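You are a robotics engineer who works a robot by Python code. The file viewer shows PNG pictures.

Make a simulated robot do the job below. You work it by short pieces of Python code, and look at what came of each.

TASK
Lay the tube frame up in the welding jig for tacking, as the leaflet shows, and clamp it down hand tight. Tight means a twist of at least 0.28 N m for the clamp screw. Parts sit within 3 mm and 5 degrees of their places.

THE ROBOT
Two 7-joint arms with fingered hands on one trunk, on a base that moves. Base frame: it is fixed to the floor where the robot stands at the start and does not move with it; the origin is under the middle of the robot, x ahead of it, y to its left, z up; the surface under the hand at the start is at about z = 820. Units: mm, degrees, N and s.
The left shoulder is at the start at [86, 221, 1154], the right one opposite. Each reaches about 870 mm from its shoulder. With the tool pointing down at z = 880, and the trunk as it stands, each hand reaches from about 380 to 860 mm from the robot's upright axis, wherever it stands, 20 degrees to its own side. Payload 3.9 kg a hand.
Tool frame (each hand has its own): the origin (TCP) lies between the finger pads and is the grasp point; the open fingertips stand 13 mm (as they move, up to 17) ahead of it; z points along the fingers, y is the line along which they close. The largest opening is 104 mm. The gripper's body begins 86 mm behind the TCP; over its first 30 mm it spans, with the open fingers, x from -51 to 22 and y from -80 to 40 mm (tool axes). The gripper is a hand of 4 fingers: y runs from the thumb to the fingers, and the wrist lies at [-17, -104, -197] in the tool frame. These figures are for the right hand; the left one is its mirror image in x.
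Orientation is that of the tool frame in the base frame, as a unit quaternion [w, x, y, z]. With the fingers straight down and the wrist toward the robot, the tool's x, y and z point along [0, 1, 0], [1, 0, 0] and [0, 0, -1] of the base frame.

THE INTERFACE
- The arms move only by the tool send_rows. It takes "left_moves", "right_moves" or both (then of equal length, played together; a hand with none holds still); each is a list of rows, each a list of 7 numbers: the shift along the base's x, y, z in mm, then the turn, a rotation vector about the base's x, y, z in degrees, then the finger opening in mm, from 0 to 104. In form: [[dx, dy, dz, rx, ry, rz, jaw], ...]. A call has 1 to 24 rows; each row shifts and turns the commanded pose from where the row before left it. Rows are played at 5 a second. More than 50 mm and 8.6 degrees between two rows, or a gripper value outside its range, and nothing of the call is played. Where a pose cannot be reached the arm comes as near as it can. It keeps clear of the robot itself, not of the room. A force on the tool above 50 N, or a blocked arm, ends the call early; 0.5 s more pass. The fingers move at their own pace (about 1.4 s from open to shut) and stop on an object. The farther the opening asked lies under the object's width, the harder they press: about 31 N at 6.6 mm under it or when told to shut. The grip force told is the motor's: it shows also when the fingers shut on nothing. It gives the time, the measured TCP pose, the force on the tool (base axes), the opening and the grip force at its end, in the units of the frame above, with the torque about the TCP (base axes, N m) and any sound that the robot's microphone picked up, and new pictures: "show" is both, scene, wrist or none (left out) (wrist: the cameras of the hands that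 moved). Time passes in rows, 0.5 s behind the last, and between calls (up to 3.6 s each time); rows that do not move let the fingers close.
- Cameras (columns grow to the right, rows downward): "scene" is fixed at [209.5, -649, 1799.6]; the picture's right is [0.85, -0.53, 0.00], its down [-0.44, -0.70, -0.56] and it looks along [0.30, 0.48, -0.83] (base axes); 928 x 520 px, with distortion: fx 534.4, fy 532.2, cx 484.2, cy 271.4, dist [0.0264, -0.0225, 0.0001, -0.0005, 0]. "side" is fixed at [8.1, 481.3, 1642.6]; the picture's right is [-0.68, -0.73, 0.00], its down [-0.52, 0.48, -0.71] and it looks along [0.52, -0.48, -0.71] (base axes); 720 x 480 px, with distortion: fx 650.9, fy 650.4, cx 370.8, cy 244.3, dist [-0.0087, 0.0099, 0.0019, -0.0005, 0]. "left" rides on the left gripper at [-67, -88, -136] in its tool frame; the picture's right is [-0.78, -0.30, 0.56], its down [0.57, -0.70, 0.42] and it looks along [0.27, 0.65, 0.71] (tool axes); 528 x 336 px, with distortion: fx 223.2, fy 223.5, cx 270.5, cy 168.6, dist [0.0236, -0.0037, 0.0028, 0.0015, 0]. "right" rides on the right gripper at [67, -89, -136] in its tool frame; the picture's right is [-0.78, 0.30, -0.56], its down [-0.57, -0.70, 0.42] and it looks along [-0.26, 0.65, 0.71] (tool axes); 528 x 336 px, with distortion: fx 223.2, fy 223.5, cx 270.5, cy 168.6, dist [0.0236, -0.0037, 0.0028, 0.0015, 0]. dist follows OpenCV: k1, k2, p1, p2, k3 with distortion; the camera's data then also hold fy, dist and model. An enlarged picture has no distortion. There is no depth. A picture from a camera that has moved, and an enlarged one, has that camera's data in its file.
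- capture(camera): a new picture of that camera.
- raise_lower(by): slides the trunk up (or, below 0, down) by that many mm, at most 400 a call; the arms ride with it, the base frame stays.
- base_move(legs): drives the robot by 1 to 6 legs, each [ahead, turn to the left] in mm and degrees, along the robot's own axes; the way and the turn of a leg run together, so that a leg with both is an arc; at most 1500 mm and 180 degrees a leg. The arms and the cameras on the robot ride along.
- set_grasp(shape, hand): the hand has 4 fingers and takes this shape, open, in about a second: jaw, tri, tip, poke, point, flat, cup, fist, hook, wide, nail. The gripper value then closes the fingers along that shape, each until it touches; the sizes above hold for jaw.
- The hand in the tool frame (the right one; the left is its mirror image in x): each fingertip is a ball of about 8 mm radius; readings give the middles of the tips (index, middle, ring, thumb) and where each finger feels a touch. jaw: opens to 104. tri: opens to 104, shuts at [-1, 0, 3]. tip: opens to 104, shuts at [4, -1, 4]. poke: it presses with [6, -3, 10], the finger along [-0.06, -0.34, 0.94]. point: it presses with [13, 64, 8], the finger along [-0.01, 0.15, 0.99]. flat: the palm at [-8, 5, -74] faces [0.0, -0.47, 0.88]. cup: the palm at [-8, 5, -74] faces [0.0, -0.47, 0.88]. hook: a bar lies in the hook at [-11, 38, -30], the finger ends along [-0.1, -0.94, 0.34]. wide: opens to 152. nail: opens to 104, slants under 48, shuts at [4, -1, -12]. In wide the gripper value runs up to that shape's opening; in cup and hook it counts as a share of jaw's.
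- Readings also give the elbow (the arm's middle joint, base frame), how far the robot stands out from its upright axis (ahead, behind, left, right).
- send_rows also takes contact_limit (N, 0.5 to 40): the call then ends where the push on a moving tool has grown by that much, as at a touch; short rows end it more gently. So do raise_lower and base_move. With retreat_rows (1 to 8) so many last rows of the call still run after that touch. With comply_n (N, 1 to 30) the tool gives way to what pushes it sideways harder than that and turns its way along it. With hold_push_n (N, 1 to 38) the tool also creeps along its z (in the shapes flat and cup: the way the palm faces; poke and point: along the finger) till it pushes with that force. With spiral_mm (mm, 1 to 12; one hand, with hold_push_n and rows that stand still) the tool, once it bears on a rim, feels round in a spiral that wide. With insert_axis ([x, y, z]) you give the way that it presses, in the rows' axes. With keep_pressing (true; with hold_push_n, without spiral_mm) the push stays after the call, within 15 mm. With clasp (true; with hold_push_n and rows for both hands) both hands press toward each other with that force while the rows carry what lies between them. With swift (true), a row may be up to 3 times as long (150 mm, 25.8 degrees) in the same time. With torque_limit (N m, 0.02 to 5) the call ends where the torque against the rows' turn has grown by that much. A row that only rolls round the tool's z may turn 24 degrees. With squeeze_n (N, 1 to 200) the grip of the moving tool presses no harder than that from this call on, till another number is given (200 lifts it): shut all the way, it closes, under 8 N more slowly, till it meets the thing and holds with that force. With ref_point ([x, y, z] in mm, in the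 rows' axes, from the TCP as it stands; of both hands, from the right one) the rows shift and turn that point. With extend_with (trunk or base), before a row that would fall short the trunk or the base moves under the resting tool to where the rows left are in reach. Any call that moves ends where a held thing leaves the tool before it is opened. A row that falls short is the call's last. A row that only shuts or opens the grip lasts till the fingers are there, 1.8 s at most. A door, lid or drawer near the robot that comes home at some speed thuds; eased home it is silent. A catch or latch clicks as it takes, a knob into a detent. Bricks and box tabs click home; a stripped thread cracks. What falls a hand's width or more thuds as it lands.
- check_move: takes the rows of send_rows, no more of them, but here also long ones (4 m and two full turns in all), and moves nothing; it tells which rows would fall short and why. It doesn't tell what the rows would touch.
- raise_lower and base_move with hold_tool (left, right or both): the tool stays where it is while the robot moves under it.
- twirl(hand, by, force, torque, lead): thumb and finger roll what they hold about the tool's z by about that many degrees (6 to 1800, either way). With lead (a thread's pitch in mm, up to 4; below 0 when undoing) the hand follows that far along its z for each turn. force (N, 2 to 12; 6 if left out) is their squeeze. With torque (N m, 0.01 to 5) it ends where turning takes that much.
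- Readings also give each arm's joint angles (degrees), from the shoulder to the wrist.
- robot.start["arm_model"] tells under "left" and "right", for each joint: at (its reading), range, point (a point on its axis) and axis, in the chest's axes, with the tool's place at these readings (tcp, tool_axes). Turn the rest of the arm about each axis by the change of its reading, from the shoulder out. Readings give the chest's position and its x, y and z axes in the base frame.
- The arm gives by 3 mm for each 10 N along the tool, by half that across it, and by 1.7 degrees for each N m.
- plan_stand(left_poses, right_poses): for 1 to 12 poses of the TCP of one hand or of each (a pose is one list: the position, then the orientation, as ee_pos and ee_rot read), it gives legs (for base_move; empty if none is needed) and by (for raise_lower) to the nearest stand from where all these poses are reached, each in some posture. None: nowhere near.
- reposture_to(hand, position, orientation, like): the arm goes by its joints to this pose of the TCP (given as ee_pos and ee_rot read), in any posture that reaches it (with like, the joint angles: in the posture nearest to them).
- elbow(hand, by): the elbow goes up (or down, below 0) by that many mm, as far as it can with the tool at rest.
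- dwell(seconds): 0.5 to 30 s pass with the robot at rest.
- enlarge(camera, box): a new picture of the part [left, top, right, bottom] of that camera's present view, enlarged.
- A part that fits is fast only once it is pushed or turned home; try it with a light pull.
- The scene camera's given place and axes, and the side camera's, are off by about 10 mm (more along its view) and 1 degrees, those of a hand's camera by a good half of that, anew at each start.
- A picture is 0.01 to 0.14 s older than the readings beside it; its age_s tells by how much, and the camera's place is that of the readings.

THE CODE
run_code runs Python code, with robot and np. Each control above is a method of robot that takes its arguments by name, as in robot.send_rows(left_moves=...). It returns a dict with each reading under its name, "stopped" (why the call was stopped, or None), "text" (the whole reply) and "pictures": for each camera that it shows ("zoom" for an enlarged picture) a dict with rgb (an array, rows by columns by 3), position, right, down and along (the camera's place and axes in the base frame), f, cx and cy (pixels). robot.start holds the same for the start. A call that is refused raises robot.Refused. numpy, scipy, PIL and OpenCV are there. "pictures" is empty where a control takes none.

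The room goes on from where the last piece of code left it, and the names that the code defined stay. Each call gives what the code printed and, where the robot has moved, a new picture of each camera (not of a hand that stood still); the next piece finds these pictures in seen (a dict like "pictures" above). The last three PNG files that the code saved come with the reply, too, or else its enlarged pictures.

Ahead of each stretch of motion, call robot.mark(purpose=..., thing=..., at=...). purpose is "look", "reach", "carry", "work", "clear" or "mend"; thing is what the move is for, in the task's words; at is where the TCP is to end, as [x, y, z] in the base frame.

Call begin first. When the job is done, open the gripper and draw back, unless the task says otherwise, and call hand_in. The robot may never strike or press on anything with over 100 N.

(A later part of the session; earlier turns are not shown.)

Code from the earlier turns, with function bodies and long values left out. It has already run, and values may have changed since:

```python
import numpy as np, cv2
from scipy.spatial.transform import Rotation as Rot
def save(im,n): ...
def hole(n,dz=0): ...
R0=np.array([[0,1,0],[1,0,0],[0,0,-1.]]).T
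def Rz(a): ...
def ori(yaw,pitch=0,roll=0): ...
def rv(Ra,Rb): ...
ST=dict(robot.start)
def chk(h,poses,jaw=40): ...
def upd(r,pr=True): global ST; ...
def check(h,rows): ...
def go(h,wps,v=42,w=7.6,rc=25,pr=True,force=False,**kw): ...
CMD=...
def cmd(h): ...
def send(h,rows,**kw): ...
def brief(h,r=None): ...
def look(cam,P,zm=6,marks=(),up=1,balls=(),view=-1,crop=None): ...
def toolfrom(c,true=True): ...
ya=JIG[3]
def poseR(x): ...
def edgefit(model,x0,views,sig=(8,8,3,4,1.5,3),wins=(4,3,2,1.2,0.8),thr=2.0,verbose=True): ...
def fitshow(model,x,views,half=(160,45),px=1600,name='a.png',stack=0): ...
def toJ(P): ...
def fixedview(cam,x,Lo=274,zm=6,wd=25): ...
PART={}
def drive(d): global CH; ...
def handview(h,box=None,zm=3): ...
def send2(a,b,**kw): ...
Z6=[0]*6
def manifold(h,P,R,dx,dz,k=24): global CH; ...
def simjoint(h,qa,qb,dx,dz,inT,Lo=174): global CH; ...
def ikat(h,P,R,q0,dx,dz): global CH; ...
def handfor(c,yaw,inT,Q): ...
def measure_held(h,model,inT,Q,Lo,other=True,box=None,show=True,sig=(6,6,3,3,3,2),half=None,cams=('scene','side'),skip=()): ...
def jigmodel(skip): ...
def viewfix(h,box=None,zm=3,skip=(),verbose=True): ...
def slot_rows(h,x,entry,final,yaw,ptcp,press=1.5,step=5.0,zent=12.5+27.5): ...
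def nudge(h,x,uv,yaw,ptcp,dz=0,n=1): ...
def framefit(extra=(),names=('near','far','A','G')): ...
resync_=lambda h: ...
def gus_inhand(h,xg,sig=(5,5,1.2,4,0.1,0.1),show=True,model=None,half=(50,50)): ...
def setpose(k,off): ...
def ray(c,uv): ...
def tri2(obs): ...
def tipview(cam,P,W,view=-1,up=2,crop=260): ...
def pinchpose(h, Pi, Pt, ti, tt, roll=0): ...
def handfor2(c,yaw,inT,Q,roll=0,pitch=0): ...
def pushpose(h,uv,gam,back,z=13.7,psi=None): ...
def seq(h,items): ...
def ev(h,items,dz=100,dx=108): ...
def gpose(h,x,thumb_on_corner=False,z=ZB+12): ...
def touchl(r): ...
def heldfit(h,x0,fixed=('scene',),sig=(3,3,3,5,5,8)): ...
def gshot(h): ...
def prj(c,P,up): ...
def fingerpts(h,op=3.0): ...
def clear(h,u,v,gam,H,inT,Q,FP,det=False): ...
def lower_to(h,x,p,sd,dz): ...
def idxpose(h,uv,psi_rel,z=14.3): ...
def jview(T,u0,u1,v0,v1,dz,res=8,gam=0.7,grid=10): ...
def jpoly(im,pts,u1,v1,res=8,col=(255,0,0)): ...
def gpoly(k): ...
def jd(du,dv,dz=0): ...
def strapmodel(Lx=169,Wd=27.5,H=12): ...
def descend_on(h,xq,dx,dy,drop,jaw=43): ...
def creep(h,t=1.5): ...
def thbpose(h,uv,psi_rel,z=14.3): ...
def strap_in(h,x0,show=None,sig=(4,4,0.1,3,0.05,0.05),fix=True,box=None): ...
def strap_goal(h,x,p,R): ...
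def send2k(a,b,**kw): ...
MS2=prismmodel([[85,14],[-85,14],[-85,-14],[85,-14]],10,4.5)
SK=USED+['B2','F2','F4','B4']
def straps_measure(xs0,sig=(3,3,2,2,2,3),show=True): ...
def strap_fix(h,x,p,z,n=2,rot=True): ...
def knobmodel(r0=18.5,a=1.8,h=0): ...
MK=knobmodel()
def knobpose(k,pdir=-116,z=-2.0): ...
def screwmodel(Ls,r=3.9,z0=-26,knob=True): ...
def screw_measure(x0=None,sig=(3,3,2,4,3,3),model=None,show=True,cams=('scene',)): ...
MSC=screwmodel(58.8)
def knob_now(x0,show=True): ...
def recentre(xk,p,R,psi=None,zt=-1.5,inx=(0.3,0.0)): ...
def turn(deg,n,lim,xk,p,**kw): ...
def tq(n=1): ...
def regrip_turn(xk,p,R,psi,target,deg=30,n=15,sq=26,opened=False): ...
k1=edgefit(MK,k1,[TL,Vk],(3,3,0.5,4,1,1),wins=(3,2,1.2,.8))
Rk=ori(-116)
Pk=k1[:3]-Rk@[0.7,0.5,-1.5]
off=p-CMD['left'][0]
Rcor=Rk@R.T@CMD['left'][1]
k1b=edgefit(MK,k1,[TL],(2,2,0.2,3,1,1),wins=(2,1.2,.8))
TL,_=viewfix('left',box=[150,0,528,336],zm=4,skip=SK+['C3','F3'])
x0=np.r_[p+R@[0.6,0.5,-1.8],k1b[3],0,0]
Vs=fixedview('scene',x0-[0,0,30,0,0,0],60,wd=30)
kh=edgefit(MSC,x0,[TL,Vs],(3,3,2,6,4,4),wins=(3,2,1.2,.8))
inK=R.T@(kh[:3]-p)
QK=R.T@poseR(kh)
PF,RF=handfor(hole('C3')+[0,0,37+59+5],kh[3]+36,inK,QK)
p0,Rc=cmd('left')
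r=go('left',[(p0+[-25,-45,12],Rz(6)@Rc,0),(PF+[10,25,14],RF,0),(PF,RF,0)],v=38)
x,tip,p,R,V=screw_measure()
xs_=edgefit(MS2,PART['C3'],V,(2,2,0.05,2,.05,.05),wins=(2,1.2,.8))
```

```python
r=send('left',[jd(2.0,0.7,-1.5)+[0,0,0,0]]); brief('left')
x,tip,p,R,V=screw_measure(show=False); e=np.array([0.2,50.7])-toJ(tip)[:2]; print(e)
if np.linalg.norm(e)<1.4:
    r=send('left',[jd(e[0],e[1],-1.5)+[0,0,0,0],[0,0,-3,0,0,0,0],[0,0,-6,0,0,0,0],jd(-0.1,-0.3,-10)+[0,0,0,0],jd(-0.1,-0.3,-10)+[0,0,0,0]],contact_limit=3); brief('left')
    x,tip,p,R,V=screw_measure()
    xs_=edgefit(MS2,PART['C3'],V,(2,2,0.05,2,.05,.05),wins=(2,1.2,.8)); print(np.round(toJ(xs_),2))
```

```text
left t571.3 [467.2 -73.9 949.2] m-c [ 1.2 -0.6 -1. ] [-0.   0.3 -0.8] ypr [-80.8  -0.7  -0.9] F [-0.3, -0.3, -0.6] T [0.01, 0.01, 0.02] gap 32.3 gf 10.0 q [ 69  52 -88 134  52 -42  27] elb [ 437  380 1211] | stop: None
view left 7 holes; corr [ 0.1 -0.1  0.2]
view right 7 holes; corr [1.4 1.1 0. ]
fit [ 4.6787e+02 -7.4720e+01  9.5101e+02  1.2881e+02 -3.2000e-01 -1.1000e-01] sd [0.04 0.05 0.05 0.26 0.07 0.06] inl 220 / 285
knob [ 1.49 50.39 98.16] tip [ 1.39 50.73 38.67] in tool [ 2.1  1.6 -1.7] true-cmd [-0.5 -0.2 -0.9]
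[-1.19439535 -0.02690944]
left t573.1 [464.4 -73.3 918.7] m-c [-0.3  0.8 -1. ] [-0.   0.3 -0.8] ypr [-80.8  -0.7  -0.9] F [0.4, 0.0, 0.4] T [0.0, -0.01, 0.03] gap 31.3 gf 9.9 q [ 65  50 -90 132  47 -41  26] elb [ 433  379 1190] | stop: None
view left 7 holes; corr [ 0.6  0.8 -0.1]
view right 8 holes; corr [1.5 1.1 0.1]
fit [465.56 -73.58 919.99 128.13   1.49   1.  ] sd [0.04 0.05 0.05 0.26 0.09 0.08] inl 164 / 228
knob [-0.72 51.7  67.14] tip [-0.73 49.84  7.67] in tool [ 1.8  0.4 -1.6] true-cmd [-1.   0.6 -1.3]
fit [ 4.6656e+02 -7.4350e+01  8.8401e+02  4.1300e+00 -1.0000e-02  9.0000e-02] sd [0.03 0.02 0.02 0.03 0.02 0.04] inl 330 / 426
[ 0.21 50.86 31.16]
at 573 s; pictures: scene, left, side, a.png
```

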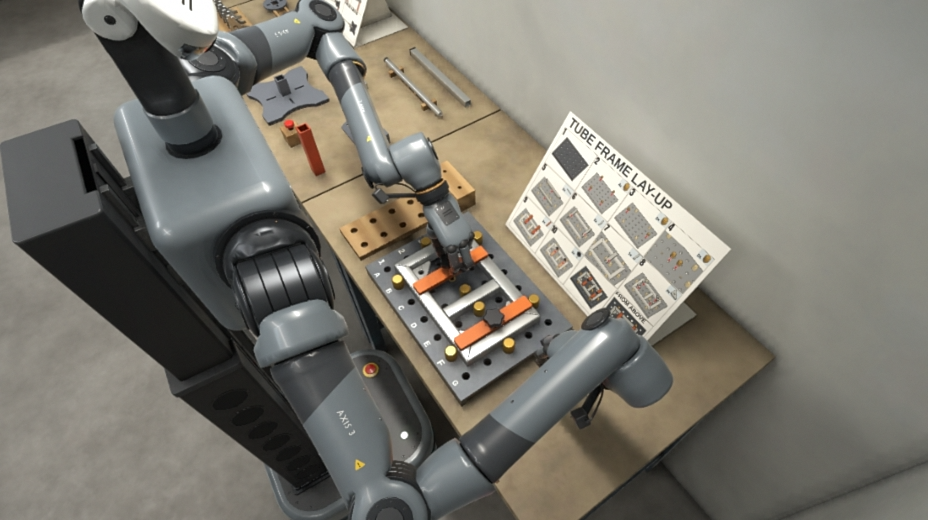

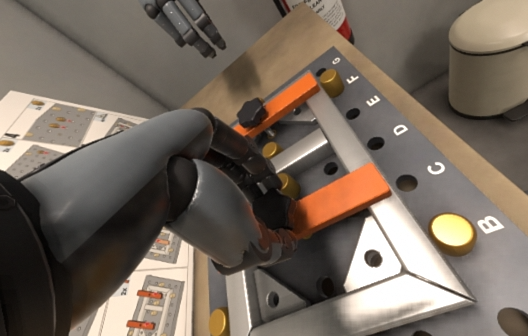

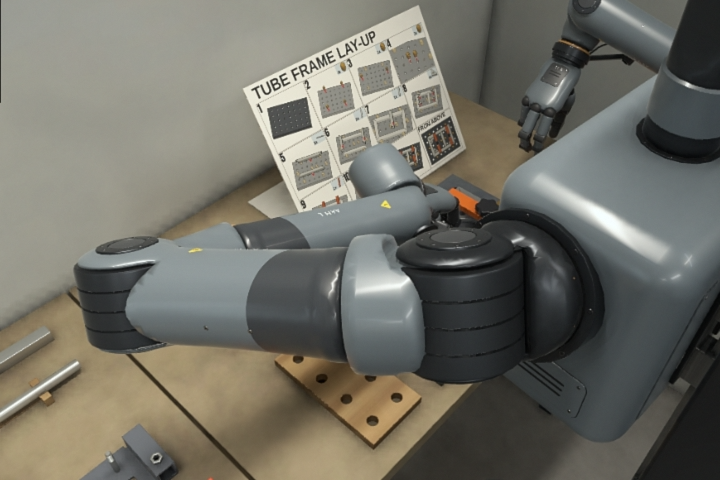

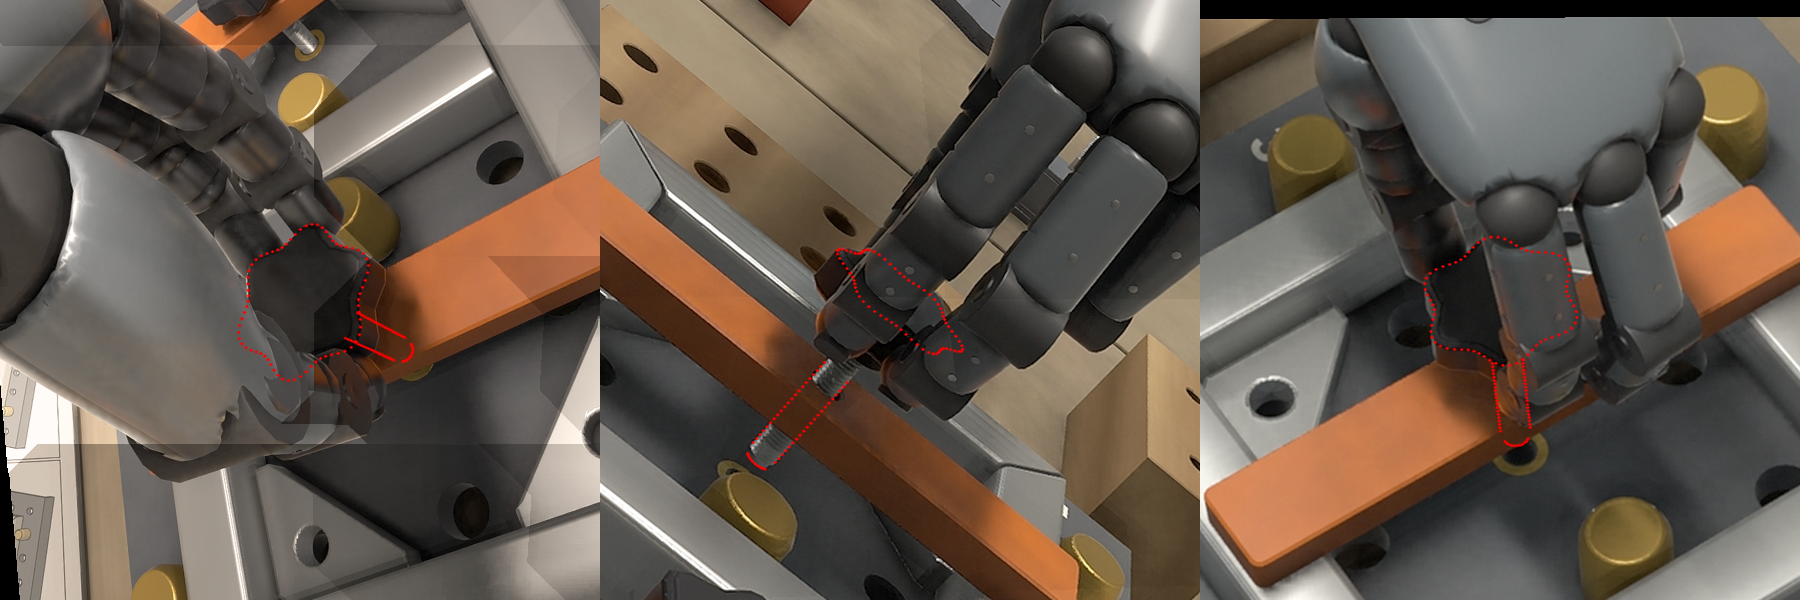

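```python
r=send('left',[jd(0.7,-1.4,-2)+[0,0,0,0],[0,0,-3,0,0,0,0],[0,0,-2,0,0,0,0],[0,0,-2,0,0,0,0],[0,0,-2,0,0,0,0]],contact_limit=3); brief('left')
x,tip,p,R,V=screw_measure(show=False)
im,z=look('scene',hole('C3'),6,up=4,crop=250); im2,z2=look('right',hole('C3')+[0,0,10],6,up=3,view=V[1][0]['view'],crop=250)
save(np.hstack([im,im2]),'a.png')
```

```text
left t574.9 [464.  -75.8 910.9] m-c [0. 0. 0.] [0. 0. 0.] ypr [-80.7  -0.7  -0.9] F [0.2, 0.1, 1.1] T [0.04, -0.01, 0.02] gap 30.7 gf 10.3 q [ 64  49 -91 130  46 -41  26] elb [ 434  377 1185] | stop: stopped in row 5 (left hand): the force on the tool changed by as much as was asked; the commanded pose now lies on the row's line, as far along as the tool got
view left 7 holes; corr [1.  0.2 1.1]
view right 7 holes; corr [1.5 1.1 0.1]
fit [ 4.6602e+02 -7.5490e+01  9.1152e+02  1.2917e+02  8.0000e-02 -4.3000e-01] sd [0.05 0.06 0.06 0.28 0.09 0.08] inl 142 / 209
knob [-0.41 49.77 58.67] tip [ 0.   49.96 -0.83] in tool [ 1.8  0.9 -1.9] true-cmd [ 0.1  0.9 -1.2]
at 575 s; pictures: scene, left, side, a.png
```

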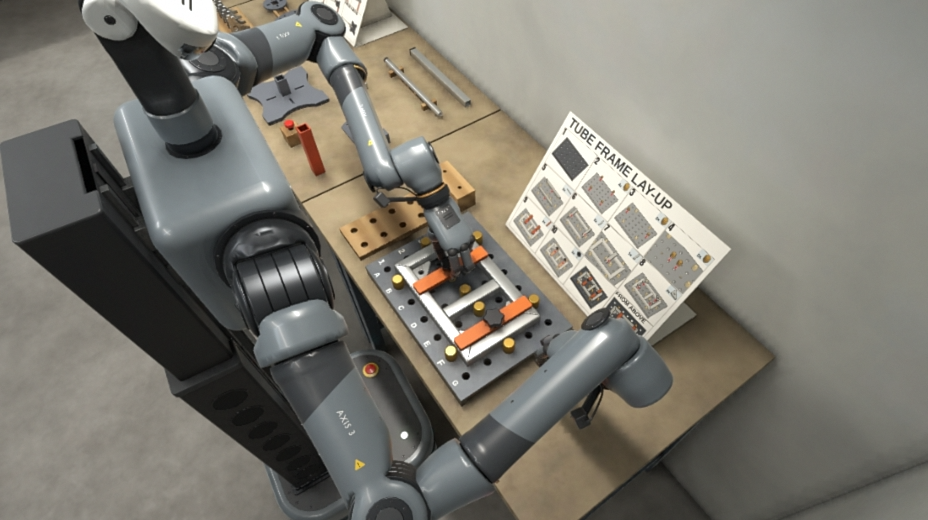

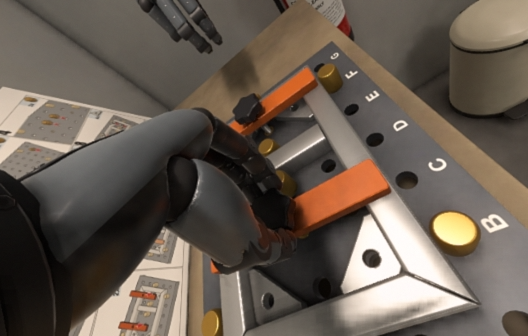

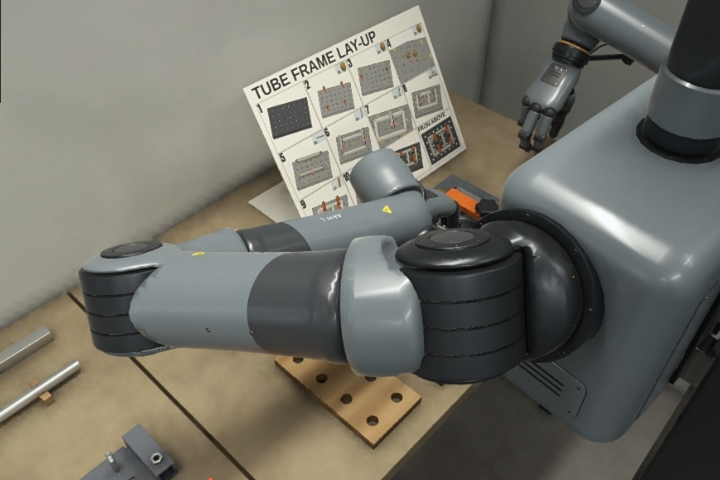

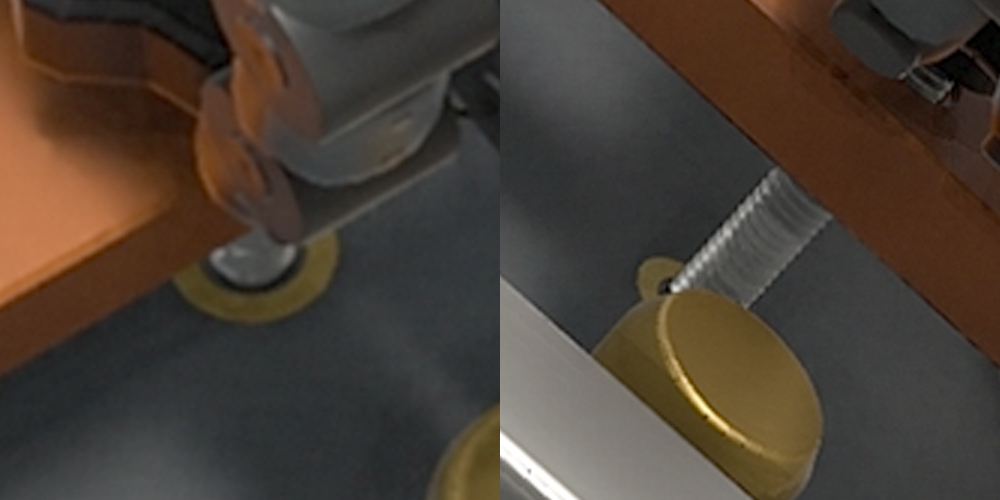

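```python
robot.mark(purpose='work',thing='clamp screw at C3: screw it in',at=[float(v) for v in CMD['left'][0]-[0,0,5]])
xc=np.r_[hole('C3')+[0,0,58.67],x[3],0,0]
print(chk('left',[(CMD['left'][0],Rz(-80)@CMD['left'][1]),(CMD['left'][0],Rz(-160)@CMD['left'][1])],0)['text'][:200])
r=turn(160,20,0.15,xc,p); print(r['text'][:0],touchl(r))
xk,p,R,V=knob_now(xc+[0,0,0.5,0,0,0])
```

```text
every row is in reach
left fingertips at the last pose, as now bent (base frame): [[462.0, -51.0, 906.0], [444.0, -60.0, 906.0], [441.0, -94.0, 973.0], [478.0, -98.0, 906.0]]
left t579.3 [468.6 -74.6 909. ] m-c [-0.   1.  -1.3] [ 0.2  0.2 -0.2] ypr [119.1  -1.   -0.7] F [-1.0, 3.0, -1.5] T [0.01, 0.0, 0.06] gap 32.4 gf 9.7 q [  89    8  -92   91  109 -102 -142] elb [ 476  148 1237] | stop: None
[]
 ['left_touch: [[-7.6, 16.9, 4.1], [10.1, 18.5, 2.6], -, [2.4, -19.3, 2.2]]']
fit [ 4.6643e+02 -7.5030e+01  9.1119e+02  2.6870e+01 -4.0000e-01  2.8000e-01] sd [0.04 0.06 0.06 0.26 0.18 0.18] inl 120 / 150
knob [3.000e-02 5.019e+01 5.834e+01] phase 26.9 in tool [ 2.6  1.4 -2.1]
at 579 s; pictures: scene, left, side, a.png
```

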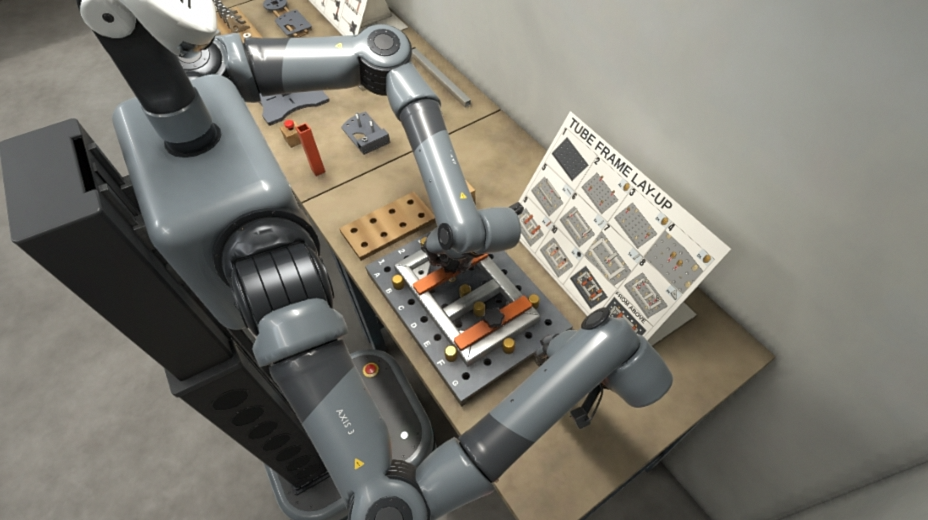

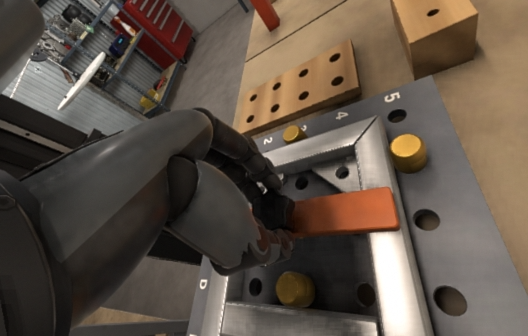

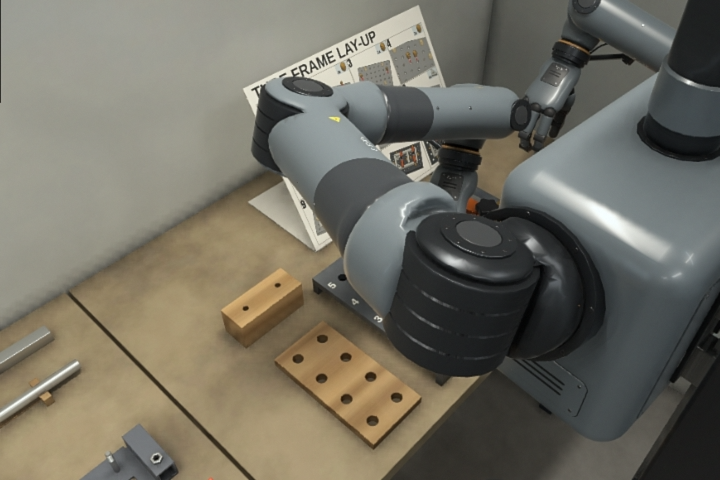

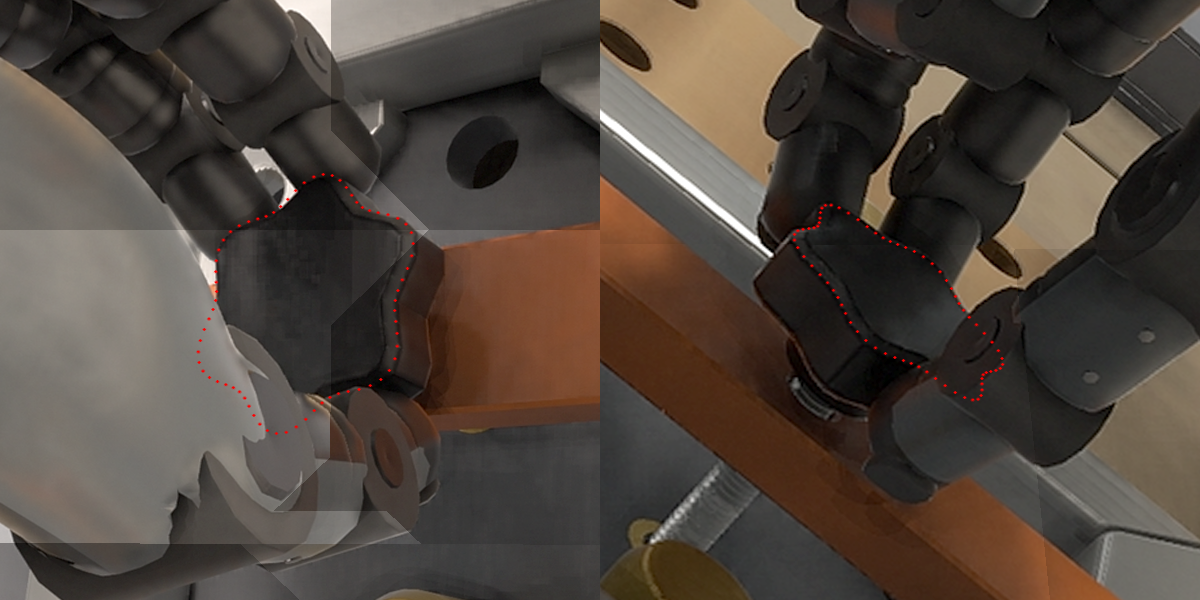

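```python
def knob_quick(z0):
    TL,_=viewfix('left',box=[170,60,528,336],zm=4,skip=SK+['C3','F3'],verbose=False); p,R=toolfrom(TL[0]); return p,R
def stroke(kz,back=180,fwd=180,p=None,R=None,lim=0.15):
    c=hole('C3')+[0,0,kz]
    if p is None: p,R=knob_quick(kz)
    psi=Rot.from_matrix(R@R0.T).as_euler('ZYX',degrees=True)[0]
    w=rv(R,ori(psi)); d=c-[0,0,1.7]-p
    n=int(np.ceil(back/20))
    rows=[[*(d*0.3),*(w*0.3),54],[*(d*0.7),*(w*0.7),54]]+[[0,0,0,0,0,back/n,54]]*n
    ck=check('left',np.array(rows))
    if not ck.startswith('every'): print(ck); raise RuntimeError
    r=send('left',rows)
    if r['stopped']: print(r['text']); raise RuntimeError
    p,R=knob_quick(kz); d=c-[0,0,1.9]-R@[0.6,0.4,0]-p; print('recentre',np.round(d,1),end=' ')
    r=send('left',[[*d,0,0,0,44],Z6+[0]],squeeze_n=9); print('F',ST['left_ft_force'],'gap',ST['left_finger_gap'])
    if fwd:
        n=int(np.ceil(fwd/15)); r=send('left',[[0,0,0,0,0,-fwd/n,0]]*n,torque_limit=lim); brief('left')
    return r
kz=58.2
for i in range(2):
    r=stroke(kz,p=p,R=R)
    xk,p,R,V=knob_now(np.r_[hole('C3')+[0,0,kz],0,0,0],show=(i==1)); kz-=0.625
    if r['stopped']: break
```

```text
recentre [-0.9 -0.4 -1.2] F [0.4, 0.5, 0.5] gap 32.6
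left t587.4 [466.9 -74.9 907.3] m-c [ 2.2  1.4 -2.1] [ 0.1  0.4 -0.1] ypr [119.2  -0.2   0.2] F [3.1, 4.1, 0.4] T [-0.01, -0.03, 0.05] gap 31.8 gf 9.1 q [  92    9  -94   92  112  -98 -142] elb [ 480  148 1252] | stop: None
fit [ 4.6653e+02 -7.5200e+01  9.1070e+02  2.7790e+01 -6.8000e-01  2.8000e-01] sd [0.04 0.05 0.05 0.25 0.18 0.18] inl 116 / 143
knob [ 0.12 50.02 57.85] phase 27.8 in tool [ 0.7  1.4 -2.4]
recentre [ 2.  -0.4 -0.6] F [-1.2, -0.2, -0.6] gap 33.2
left t596.4 [465.8 -75.7 909. ] m-c [ 0.4  0.1 -0.2] [-0.1  0.6 -0. ] ypr [119.3   0.    0.4] F [2.6, 1.2, -1.3] T [-0.01, 0.01, 0.02] gap 32.2 gf 9.1 q [  87   10  -90   93  107 -103 -141] elb [ 478  154 1225] | stop: None
fit [ 4.6668e+02 -7.5280e+01  9.1006e+02  3.0420e+01 -7.1000e-01  4.4000e-01] sd [0.04 0.06 0.05 0.27 0.17 0.18] inl 110 / 135
knob [ 0.26 49.93 57.21] phase 30.4 in tool [-0.5  0.8 -2.1]
at 596 s; pictures: scene, side, a.png
```

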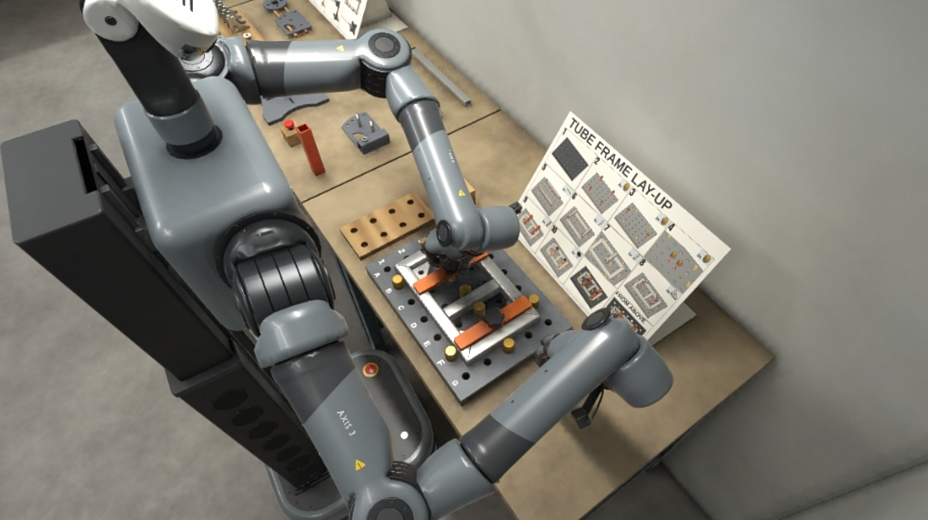

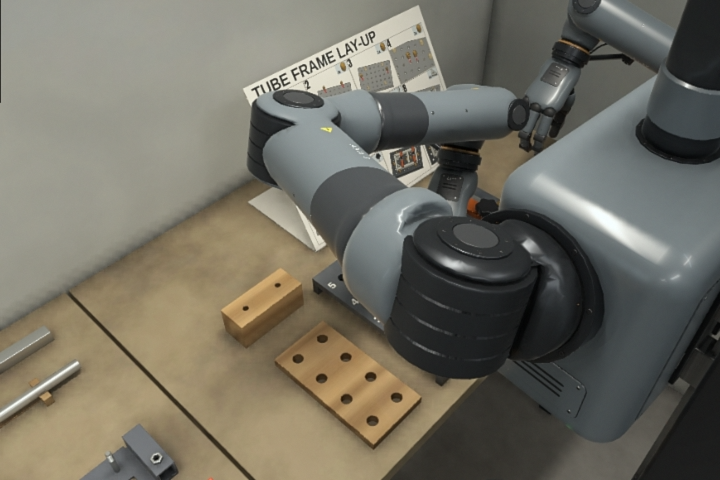

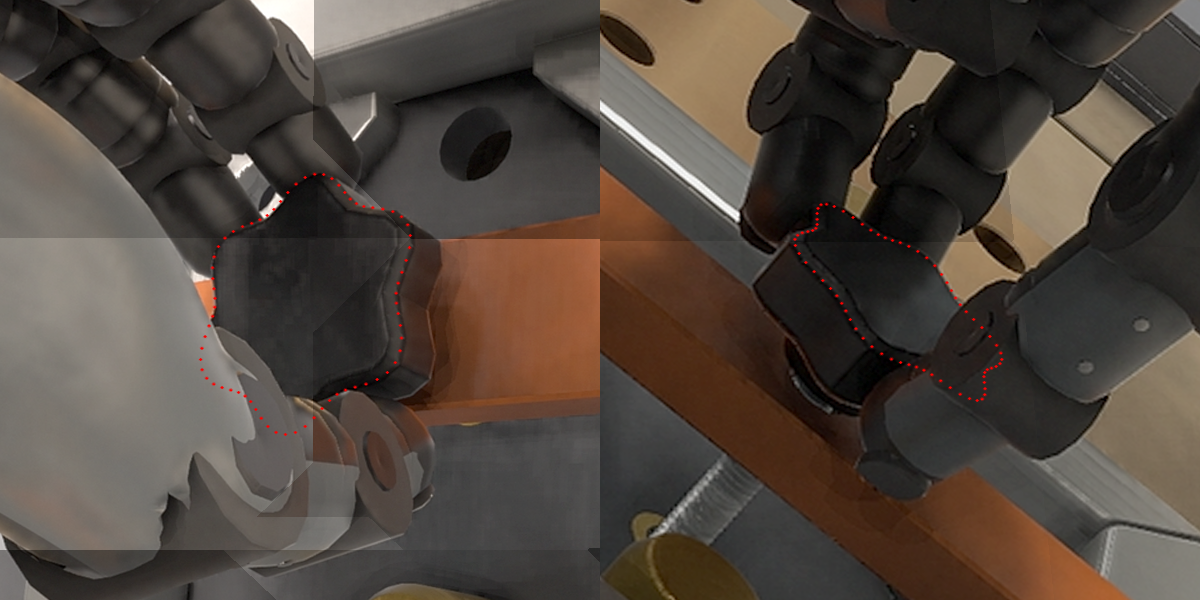

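```python
kz=57.2
for i in range(5):
    r=stroke(kz,p=p,R=R)
    xk,p,R,V=knob_now(np.r_[hole('C3')+[0,0,kz],0,0,0],show=True); kz-=0.625
    if r['stopped'] or toJ(xk)[2]<54.3: break
xs_=edgefit(MS2,PART['C3'],V[:2]+[fixedview('scene',PART['C3'],175)],(2,2,1,3,.3,.3),wins=(2,1.2,.8)); print(np.round(toJ(xs_),2),xs_[3]-ya)
```

```text
recentre [-0.1 -1.5 -0.4] F [-0.6, -1.6, 0.1] gap 32.3
left t603.6 [465.9 -73.9 906.3] m-c [ 0.8  2.4 -2.9] [-0.2  0.6 -0.3] ypr [ 1.19e+02  3.00e-01 -1.00e-01] F [0.7, 2.6, -0.1] T [0.04, -0.03, 0.03] gap 31.6 gf 9.3 q [  87    9  -90   93  107 -102 -141] elb [ 478  156 1230] | stop: None
fit [ 4.6627e+02 -7.4700e+01  9.1014e+02  2.8440e+01  7.5000e-01 -1.9300e+00] sd [0.05 0.06 0.06 0.27 0.23 0.19] inl 101 / 141
knob [-0.11 50.53 57.29] phase 28.4 in tool [-0.5  1.  -2.7]
recentre [ 0.3 -0.2 -1.9] F [0.2, -0.7, 0.0] gap 31.4
left t612.0 [466.  -74.2 906.5] m-c [ 0.5  1.8 -1. ] [-0.1  0.6 -0.1] ypr [119.2   0.    0. ] F [-2.1, 1.8, -0.4] T [-0.02, 0.0, 0.05] gap 32.2 gf 8.8 q [  88    9  -92   92  108 -101 -141] elb [ 480  151 1234] | stop: None
fit [466.75 -75.38 910.18  30.84  -1.14  -1.59] sd [0.04 0.06 0.06 0.27 0.2  0.19] inl 103 / 145
knob [ 0.32 49.83 57.33] phase 30.8 in tool [-0.6 -0.2 -3.9]
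recentre [ 0.3 -0.1 -0.5] F [2.8, -1.1, 0.3] gap 31.2
left t621.1 [465.5 -74.  906.9] m-c [-0.5  1.7 -1. ] [ 0.1  0.5 -0.1] ypr [ 1.192e+02 -1.000e-01 -0.000e+00] F [-3.6, 1.1, 0.1] T [0.0, 0.01, 0.03] gap 30.8 gf 9.0 q [  90    9  -92   92  110 -100 -142] elb [ 478  151 1242] | stop: None
fit [ 4.6626e+02 -7.4950e+01  9.0774e+02  3.6060e+01  4.3000e-01 -1.3000e-01] sd [0.04 0.06 0.07 0.26 0.23 0.21] inl 105 / 149
knob [-0.13 50.29 54.89] phase 36.1 in tool [-0.5  0.4 -1.2]
recentre [-1.4 -0.7 -0.4] F [0.3, -0.8, 0.9] gap 30.4
left t630.3 [466.5 -73.5 906.2] m-c [ 1.6  2.6 -1.3] [ 0.   0.1 -0. ] ypr [119.3   0.2  -0.3] F [1.3, 2.4, 0.1] T [0.03, 0.01, 0.05] gap 31.4 gf 9.3 q [  90    9  -93   92  110  -99 -141] elb [ 482  149 1245] | stop: None
fit [ 4.6629e+02 -7.4990e+01  9.0742e+02  3.8870e+01 -2.8000e-01  1.7000e-01] sd [0.04 0.06 0.06 0.27 0.21 0.18] inl 115 / 150
knob [-0.1  50.25 54.57] phase 38.9 in tool [ 0.3  0.7 -1.3]
recentre [ 1.  -0.9 -1.8] F [-1.5, -1.6, 0.0] gap 30.6
left t638.4 [466.9 -73.8 904.7] m-c [ 1.4  2.9 -0.7] [-0.1  0.3 -0.1] ypr [119.2   0.2   0.3] F [0.1, 4.8, 0.1] T [0.05, 0.03, 0.0] gap 28.3 gf 8.9 q [  91    9  -94   92  111  -98 -142] elb [ 478  149 1247] | stop: None
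fit [ 4.6642e+02 -7.4960e+01  9.0695e+02  4.0630e+01 -2.6000e-01  4.2000e-01] sd [0.04 0.06 0.06 0.26 0.19 0.19] inl 120 / 148
knob [3.000e-02 5.027e+01 5.411e+01] phase 40.6 in tool [ 0.6  0.6 -2.6]
fit [ 4.6650e+02 -7.4540e+01  8.8439e+02  4.2200e+00  4.0000e-02  7.1000e-01] sd [0.04 0.03 0.03 0.03 0.03 0.08] inl 302 / 327
[ 0.14 50.68 31.54] -0.16414118019237467
at 638 s; pictures: scene, left, side, a.png
```

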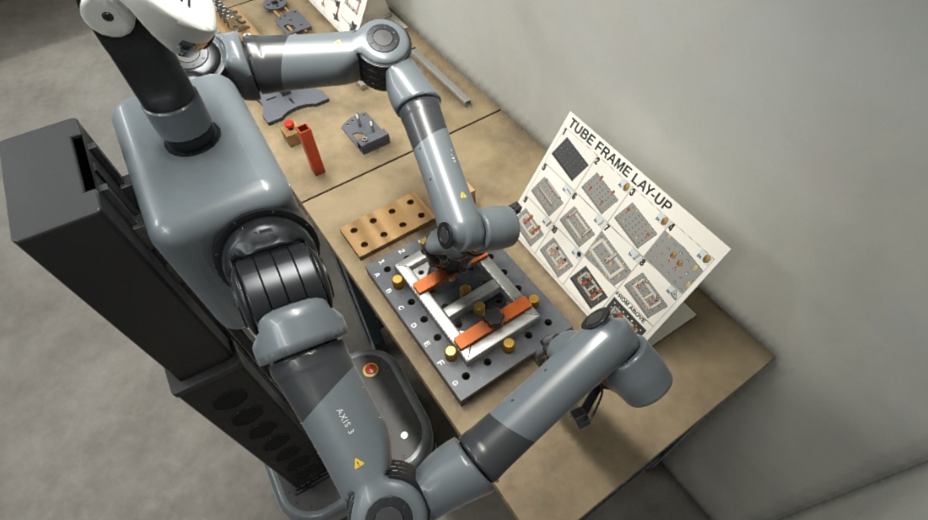

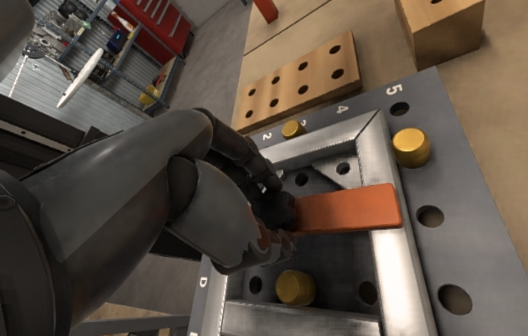

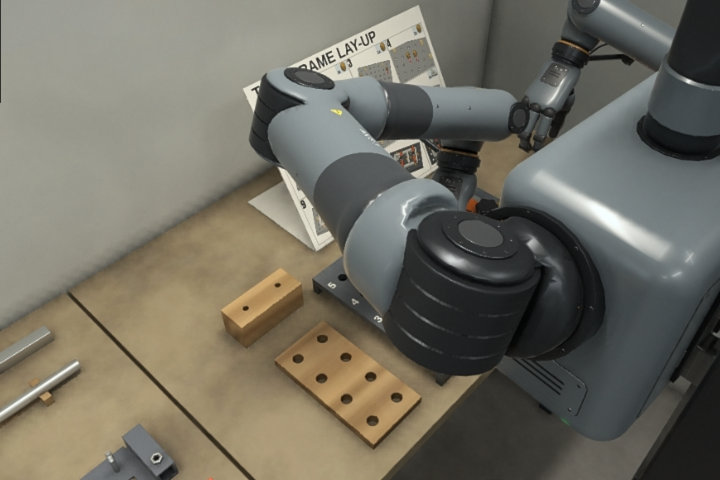

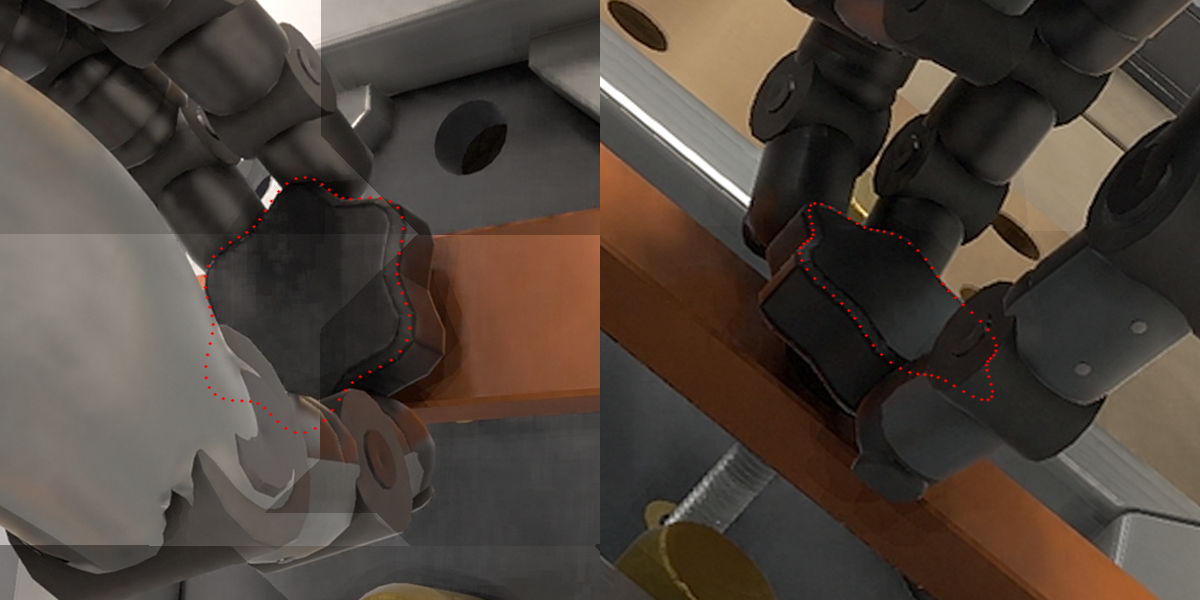

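```python
c=hole('C3')+[0,0,54.2]
psi=Rot.from_matrix(R@R0.T).as_euler('ZYX',degrees=True)[0]; w=rv(R,ori(psi)); d=c-[0,0,1.3]-p
rows=[[*(d*0.3),*(w*0.3),54],[*(d*0.7),*(w*0.7),54]]+[[0,0,0,0,0,170/9,54]]*9
r=send('left',rows)
p,R=knob_quick(54); d=c-[0,0,1.5]-R@[1.5,0.8,0]-p; print(d)
r=send('left',[[*d,0,0,0,44],Z6+[0],Z6+[0]],squeeze_n=22); brief('left'); print(ST['left_fingertips'],touchl(r))
xk,p,R,V=knob_now(np.r_[c,0,0,0],show=False); ph0=xk[3]; xc=np.r_[c,0,0,0]
r=turn(144,24,0.14,xc,p)
xk,p,R,V=knob_now(xc); print(ph0,xk[3])
```

```text
[-0.19696242  0.81924161 -0.12529946]
left t645.6 [465.1 -75.7 906.1] m-c [ 0.7  0.2 -0.6] [ 0.1 -0.2 -0.3] ypr [-71.    0.1  -0.1] F [-1.3, -1.4, 0.0] T [-0.05, 0.03, 0.03] gap 30.6 gf 15.4 q [ 69  48 -98 131  33 -42  48] elb [ 442  367 1199] | stop: None
[[-8.9, 23.1, 3.7], [10.5, 23.3, 4.2], [29.9, -7.6, -60.9], [0.1, -25.0, 2.5]] ['left_touch: [[-7.2, 17.5, 4.1], [9.1, 19.6, 4.2], -, [0.6, -19.3, 3.6]]']
fit [ 4.6586e+02 -7.5400e+01  9.0690e+02  4.1720e+01  3.4000e-01  2.3000e-01] sd [0.05 0.05 0.06 0.29 0.22 0.19] inl 104 / 139
knob [-0.56 49.87 54.05] phase 41.7 in tool [ 0.3  1.1 -1.6]
left t650.2 [466.9 -73.3 905. ] m-c [0. 0. 0.] [0. 0. 0.] ypr [-1.764e+02  1.000e-01 -2.000e-01] F [0.0, 0.7, 1.1] T [-0.02, -0.01, 0.06] gap 30.3 gf 22.0 q [ 83  23 -89  95 122 -76 -98] elb [ 485  231 1235] | stop: stopped in row 19 (left hand): the torque grew by the amount asked; the commanded pose is now the measured one
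[]
fit [ 4.6696e+02 -7.4690e+01  9.0760e+02  5.9480e+01  5.4000e-01 -2.3100e+00] sd [0.05 0.06 0.05 0.32 0.17 0.19] inl 104 / 135
knob [ 0.58 50.49 54.75] phase 59.5 in tool [ 0.4  0.5 -2.5]
41.719775678796296 59.47808632781121
at 650 s; pictures: scene, left, side, a.png
```

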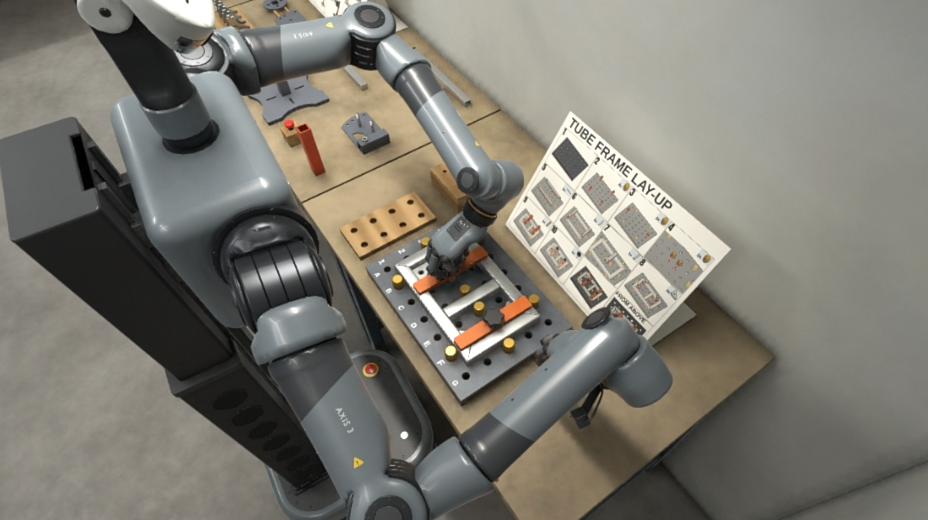

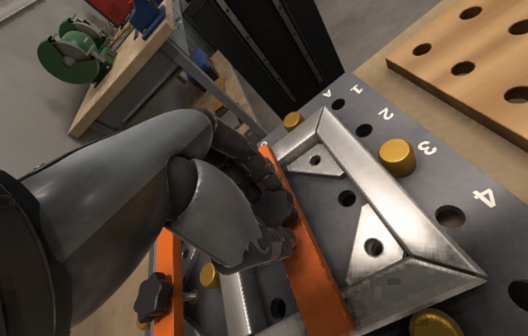

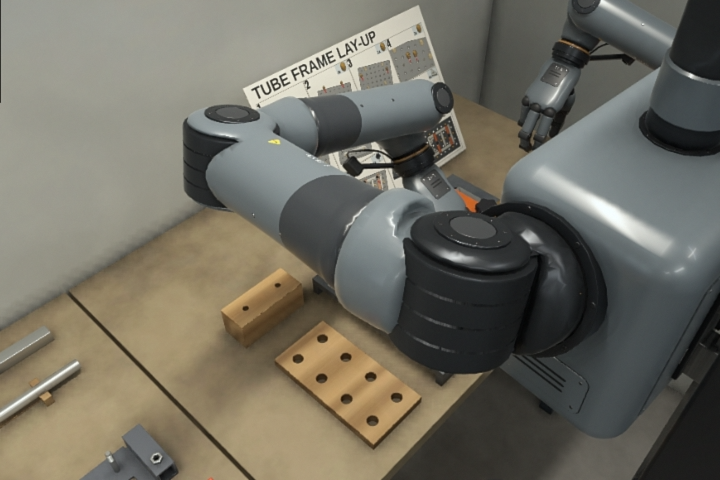

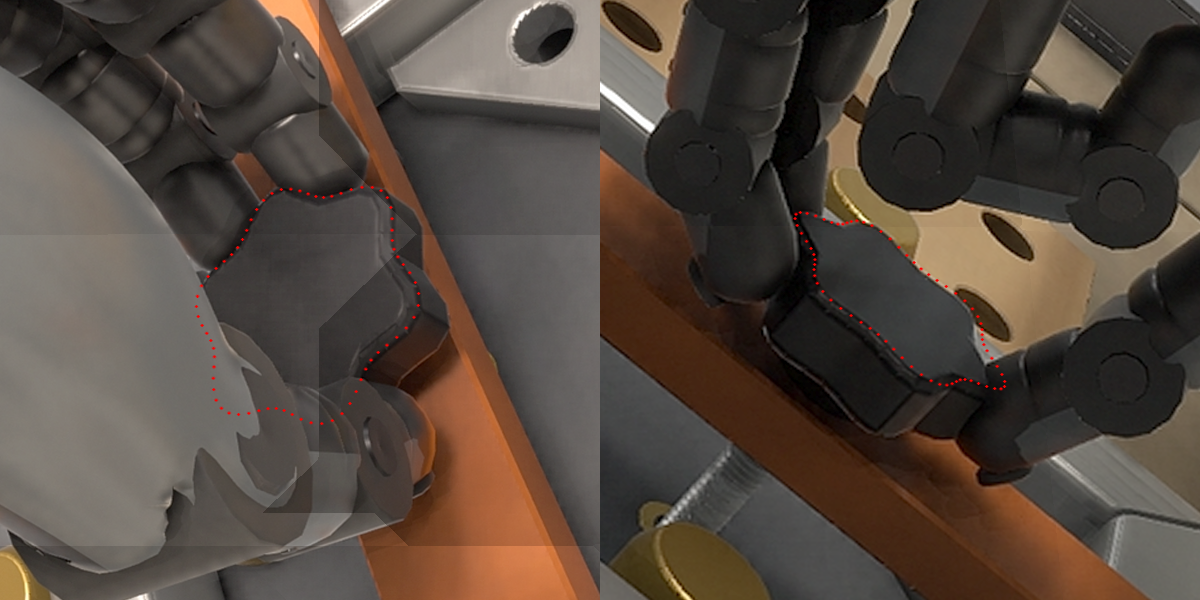

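```python
r=upd(robot.dwell(seconds=0.5)); T0=ST['left_wrist_torque'][2]; print('T0',T0,ST['left_mean force']); ph0=xk[3]
r=turn(48,24,round(0.40-max(0.03,min(T0,0.1)),3),xc,p); print(ST['left_fingertips'],touchl(r))
xk,p,R,V=knob_now(xc); print('knob turned',(ph0-xk[3])%60)
xs_=edgefit(MS2,PART['C3'],V[:2]+[fixedview('scene',PART['C3'],175)],(2,2,1,3,.3,.3),wins=(2,1.2,.8)); print(np.round(toJ(xs_),2),xs_[3]-ya)
```

```text
T0 0.06 [-0.41, 0.68, -0.04]
left t657.0 [468.1 -72.9 905.2] m-c [0. 0. 0.] [0. 0. 0.] ypr [ 1.543e+02 -1.000e-01 -2.000e-01] F [1.2, 1.8, 0.3] T [-0.01, 0.01, 0.41] gap 30.0 gf 22.3 q [  85   15  -89   89  118  -91 -118] elb [ 486  184 1233] | stop: stopped in row 16 (left hand): the torque grew by the amount asked; the commanded pose is now the measured one
[]
[[-8.9, 23.1, 3.7], [10.5, 23.3, 4.2], [30.3, -4.8, -65.2], [0.6, -24.3, 3.0]] ['left_touch: [[-6.7, 17.7, 3.7], [10.7, 18.1, 3.6], -, [1.6, -18.3, 2.8]]']
fit [ 4.6694e+02 -7.5280e+01  9.0644e+02  3.3920e+01 -8.9000e-01  1.2900e+00] sd [0.05 0.06 0.05 0.3  0.18 0.19] inl 108 / 143
knob [ 0.52 49.91 53.59] phase 33.9 in tool [ 1.8  0.9 -1.3]
knob turned 25.55342101186016
fit [ 4.6661e+02 -7.4380e+01  8.8412e+02  4.1800e+00  4.0000e-02  7.9000e-01] sd [0.03 0.03 0.03 0.03 0.03 0.08] inl 357 / 410
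[ 0.27 50.83 31.27] -0.2030951793338298
at 657 s; pictures: scene, left, side, a.png
```

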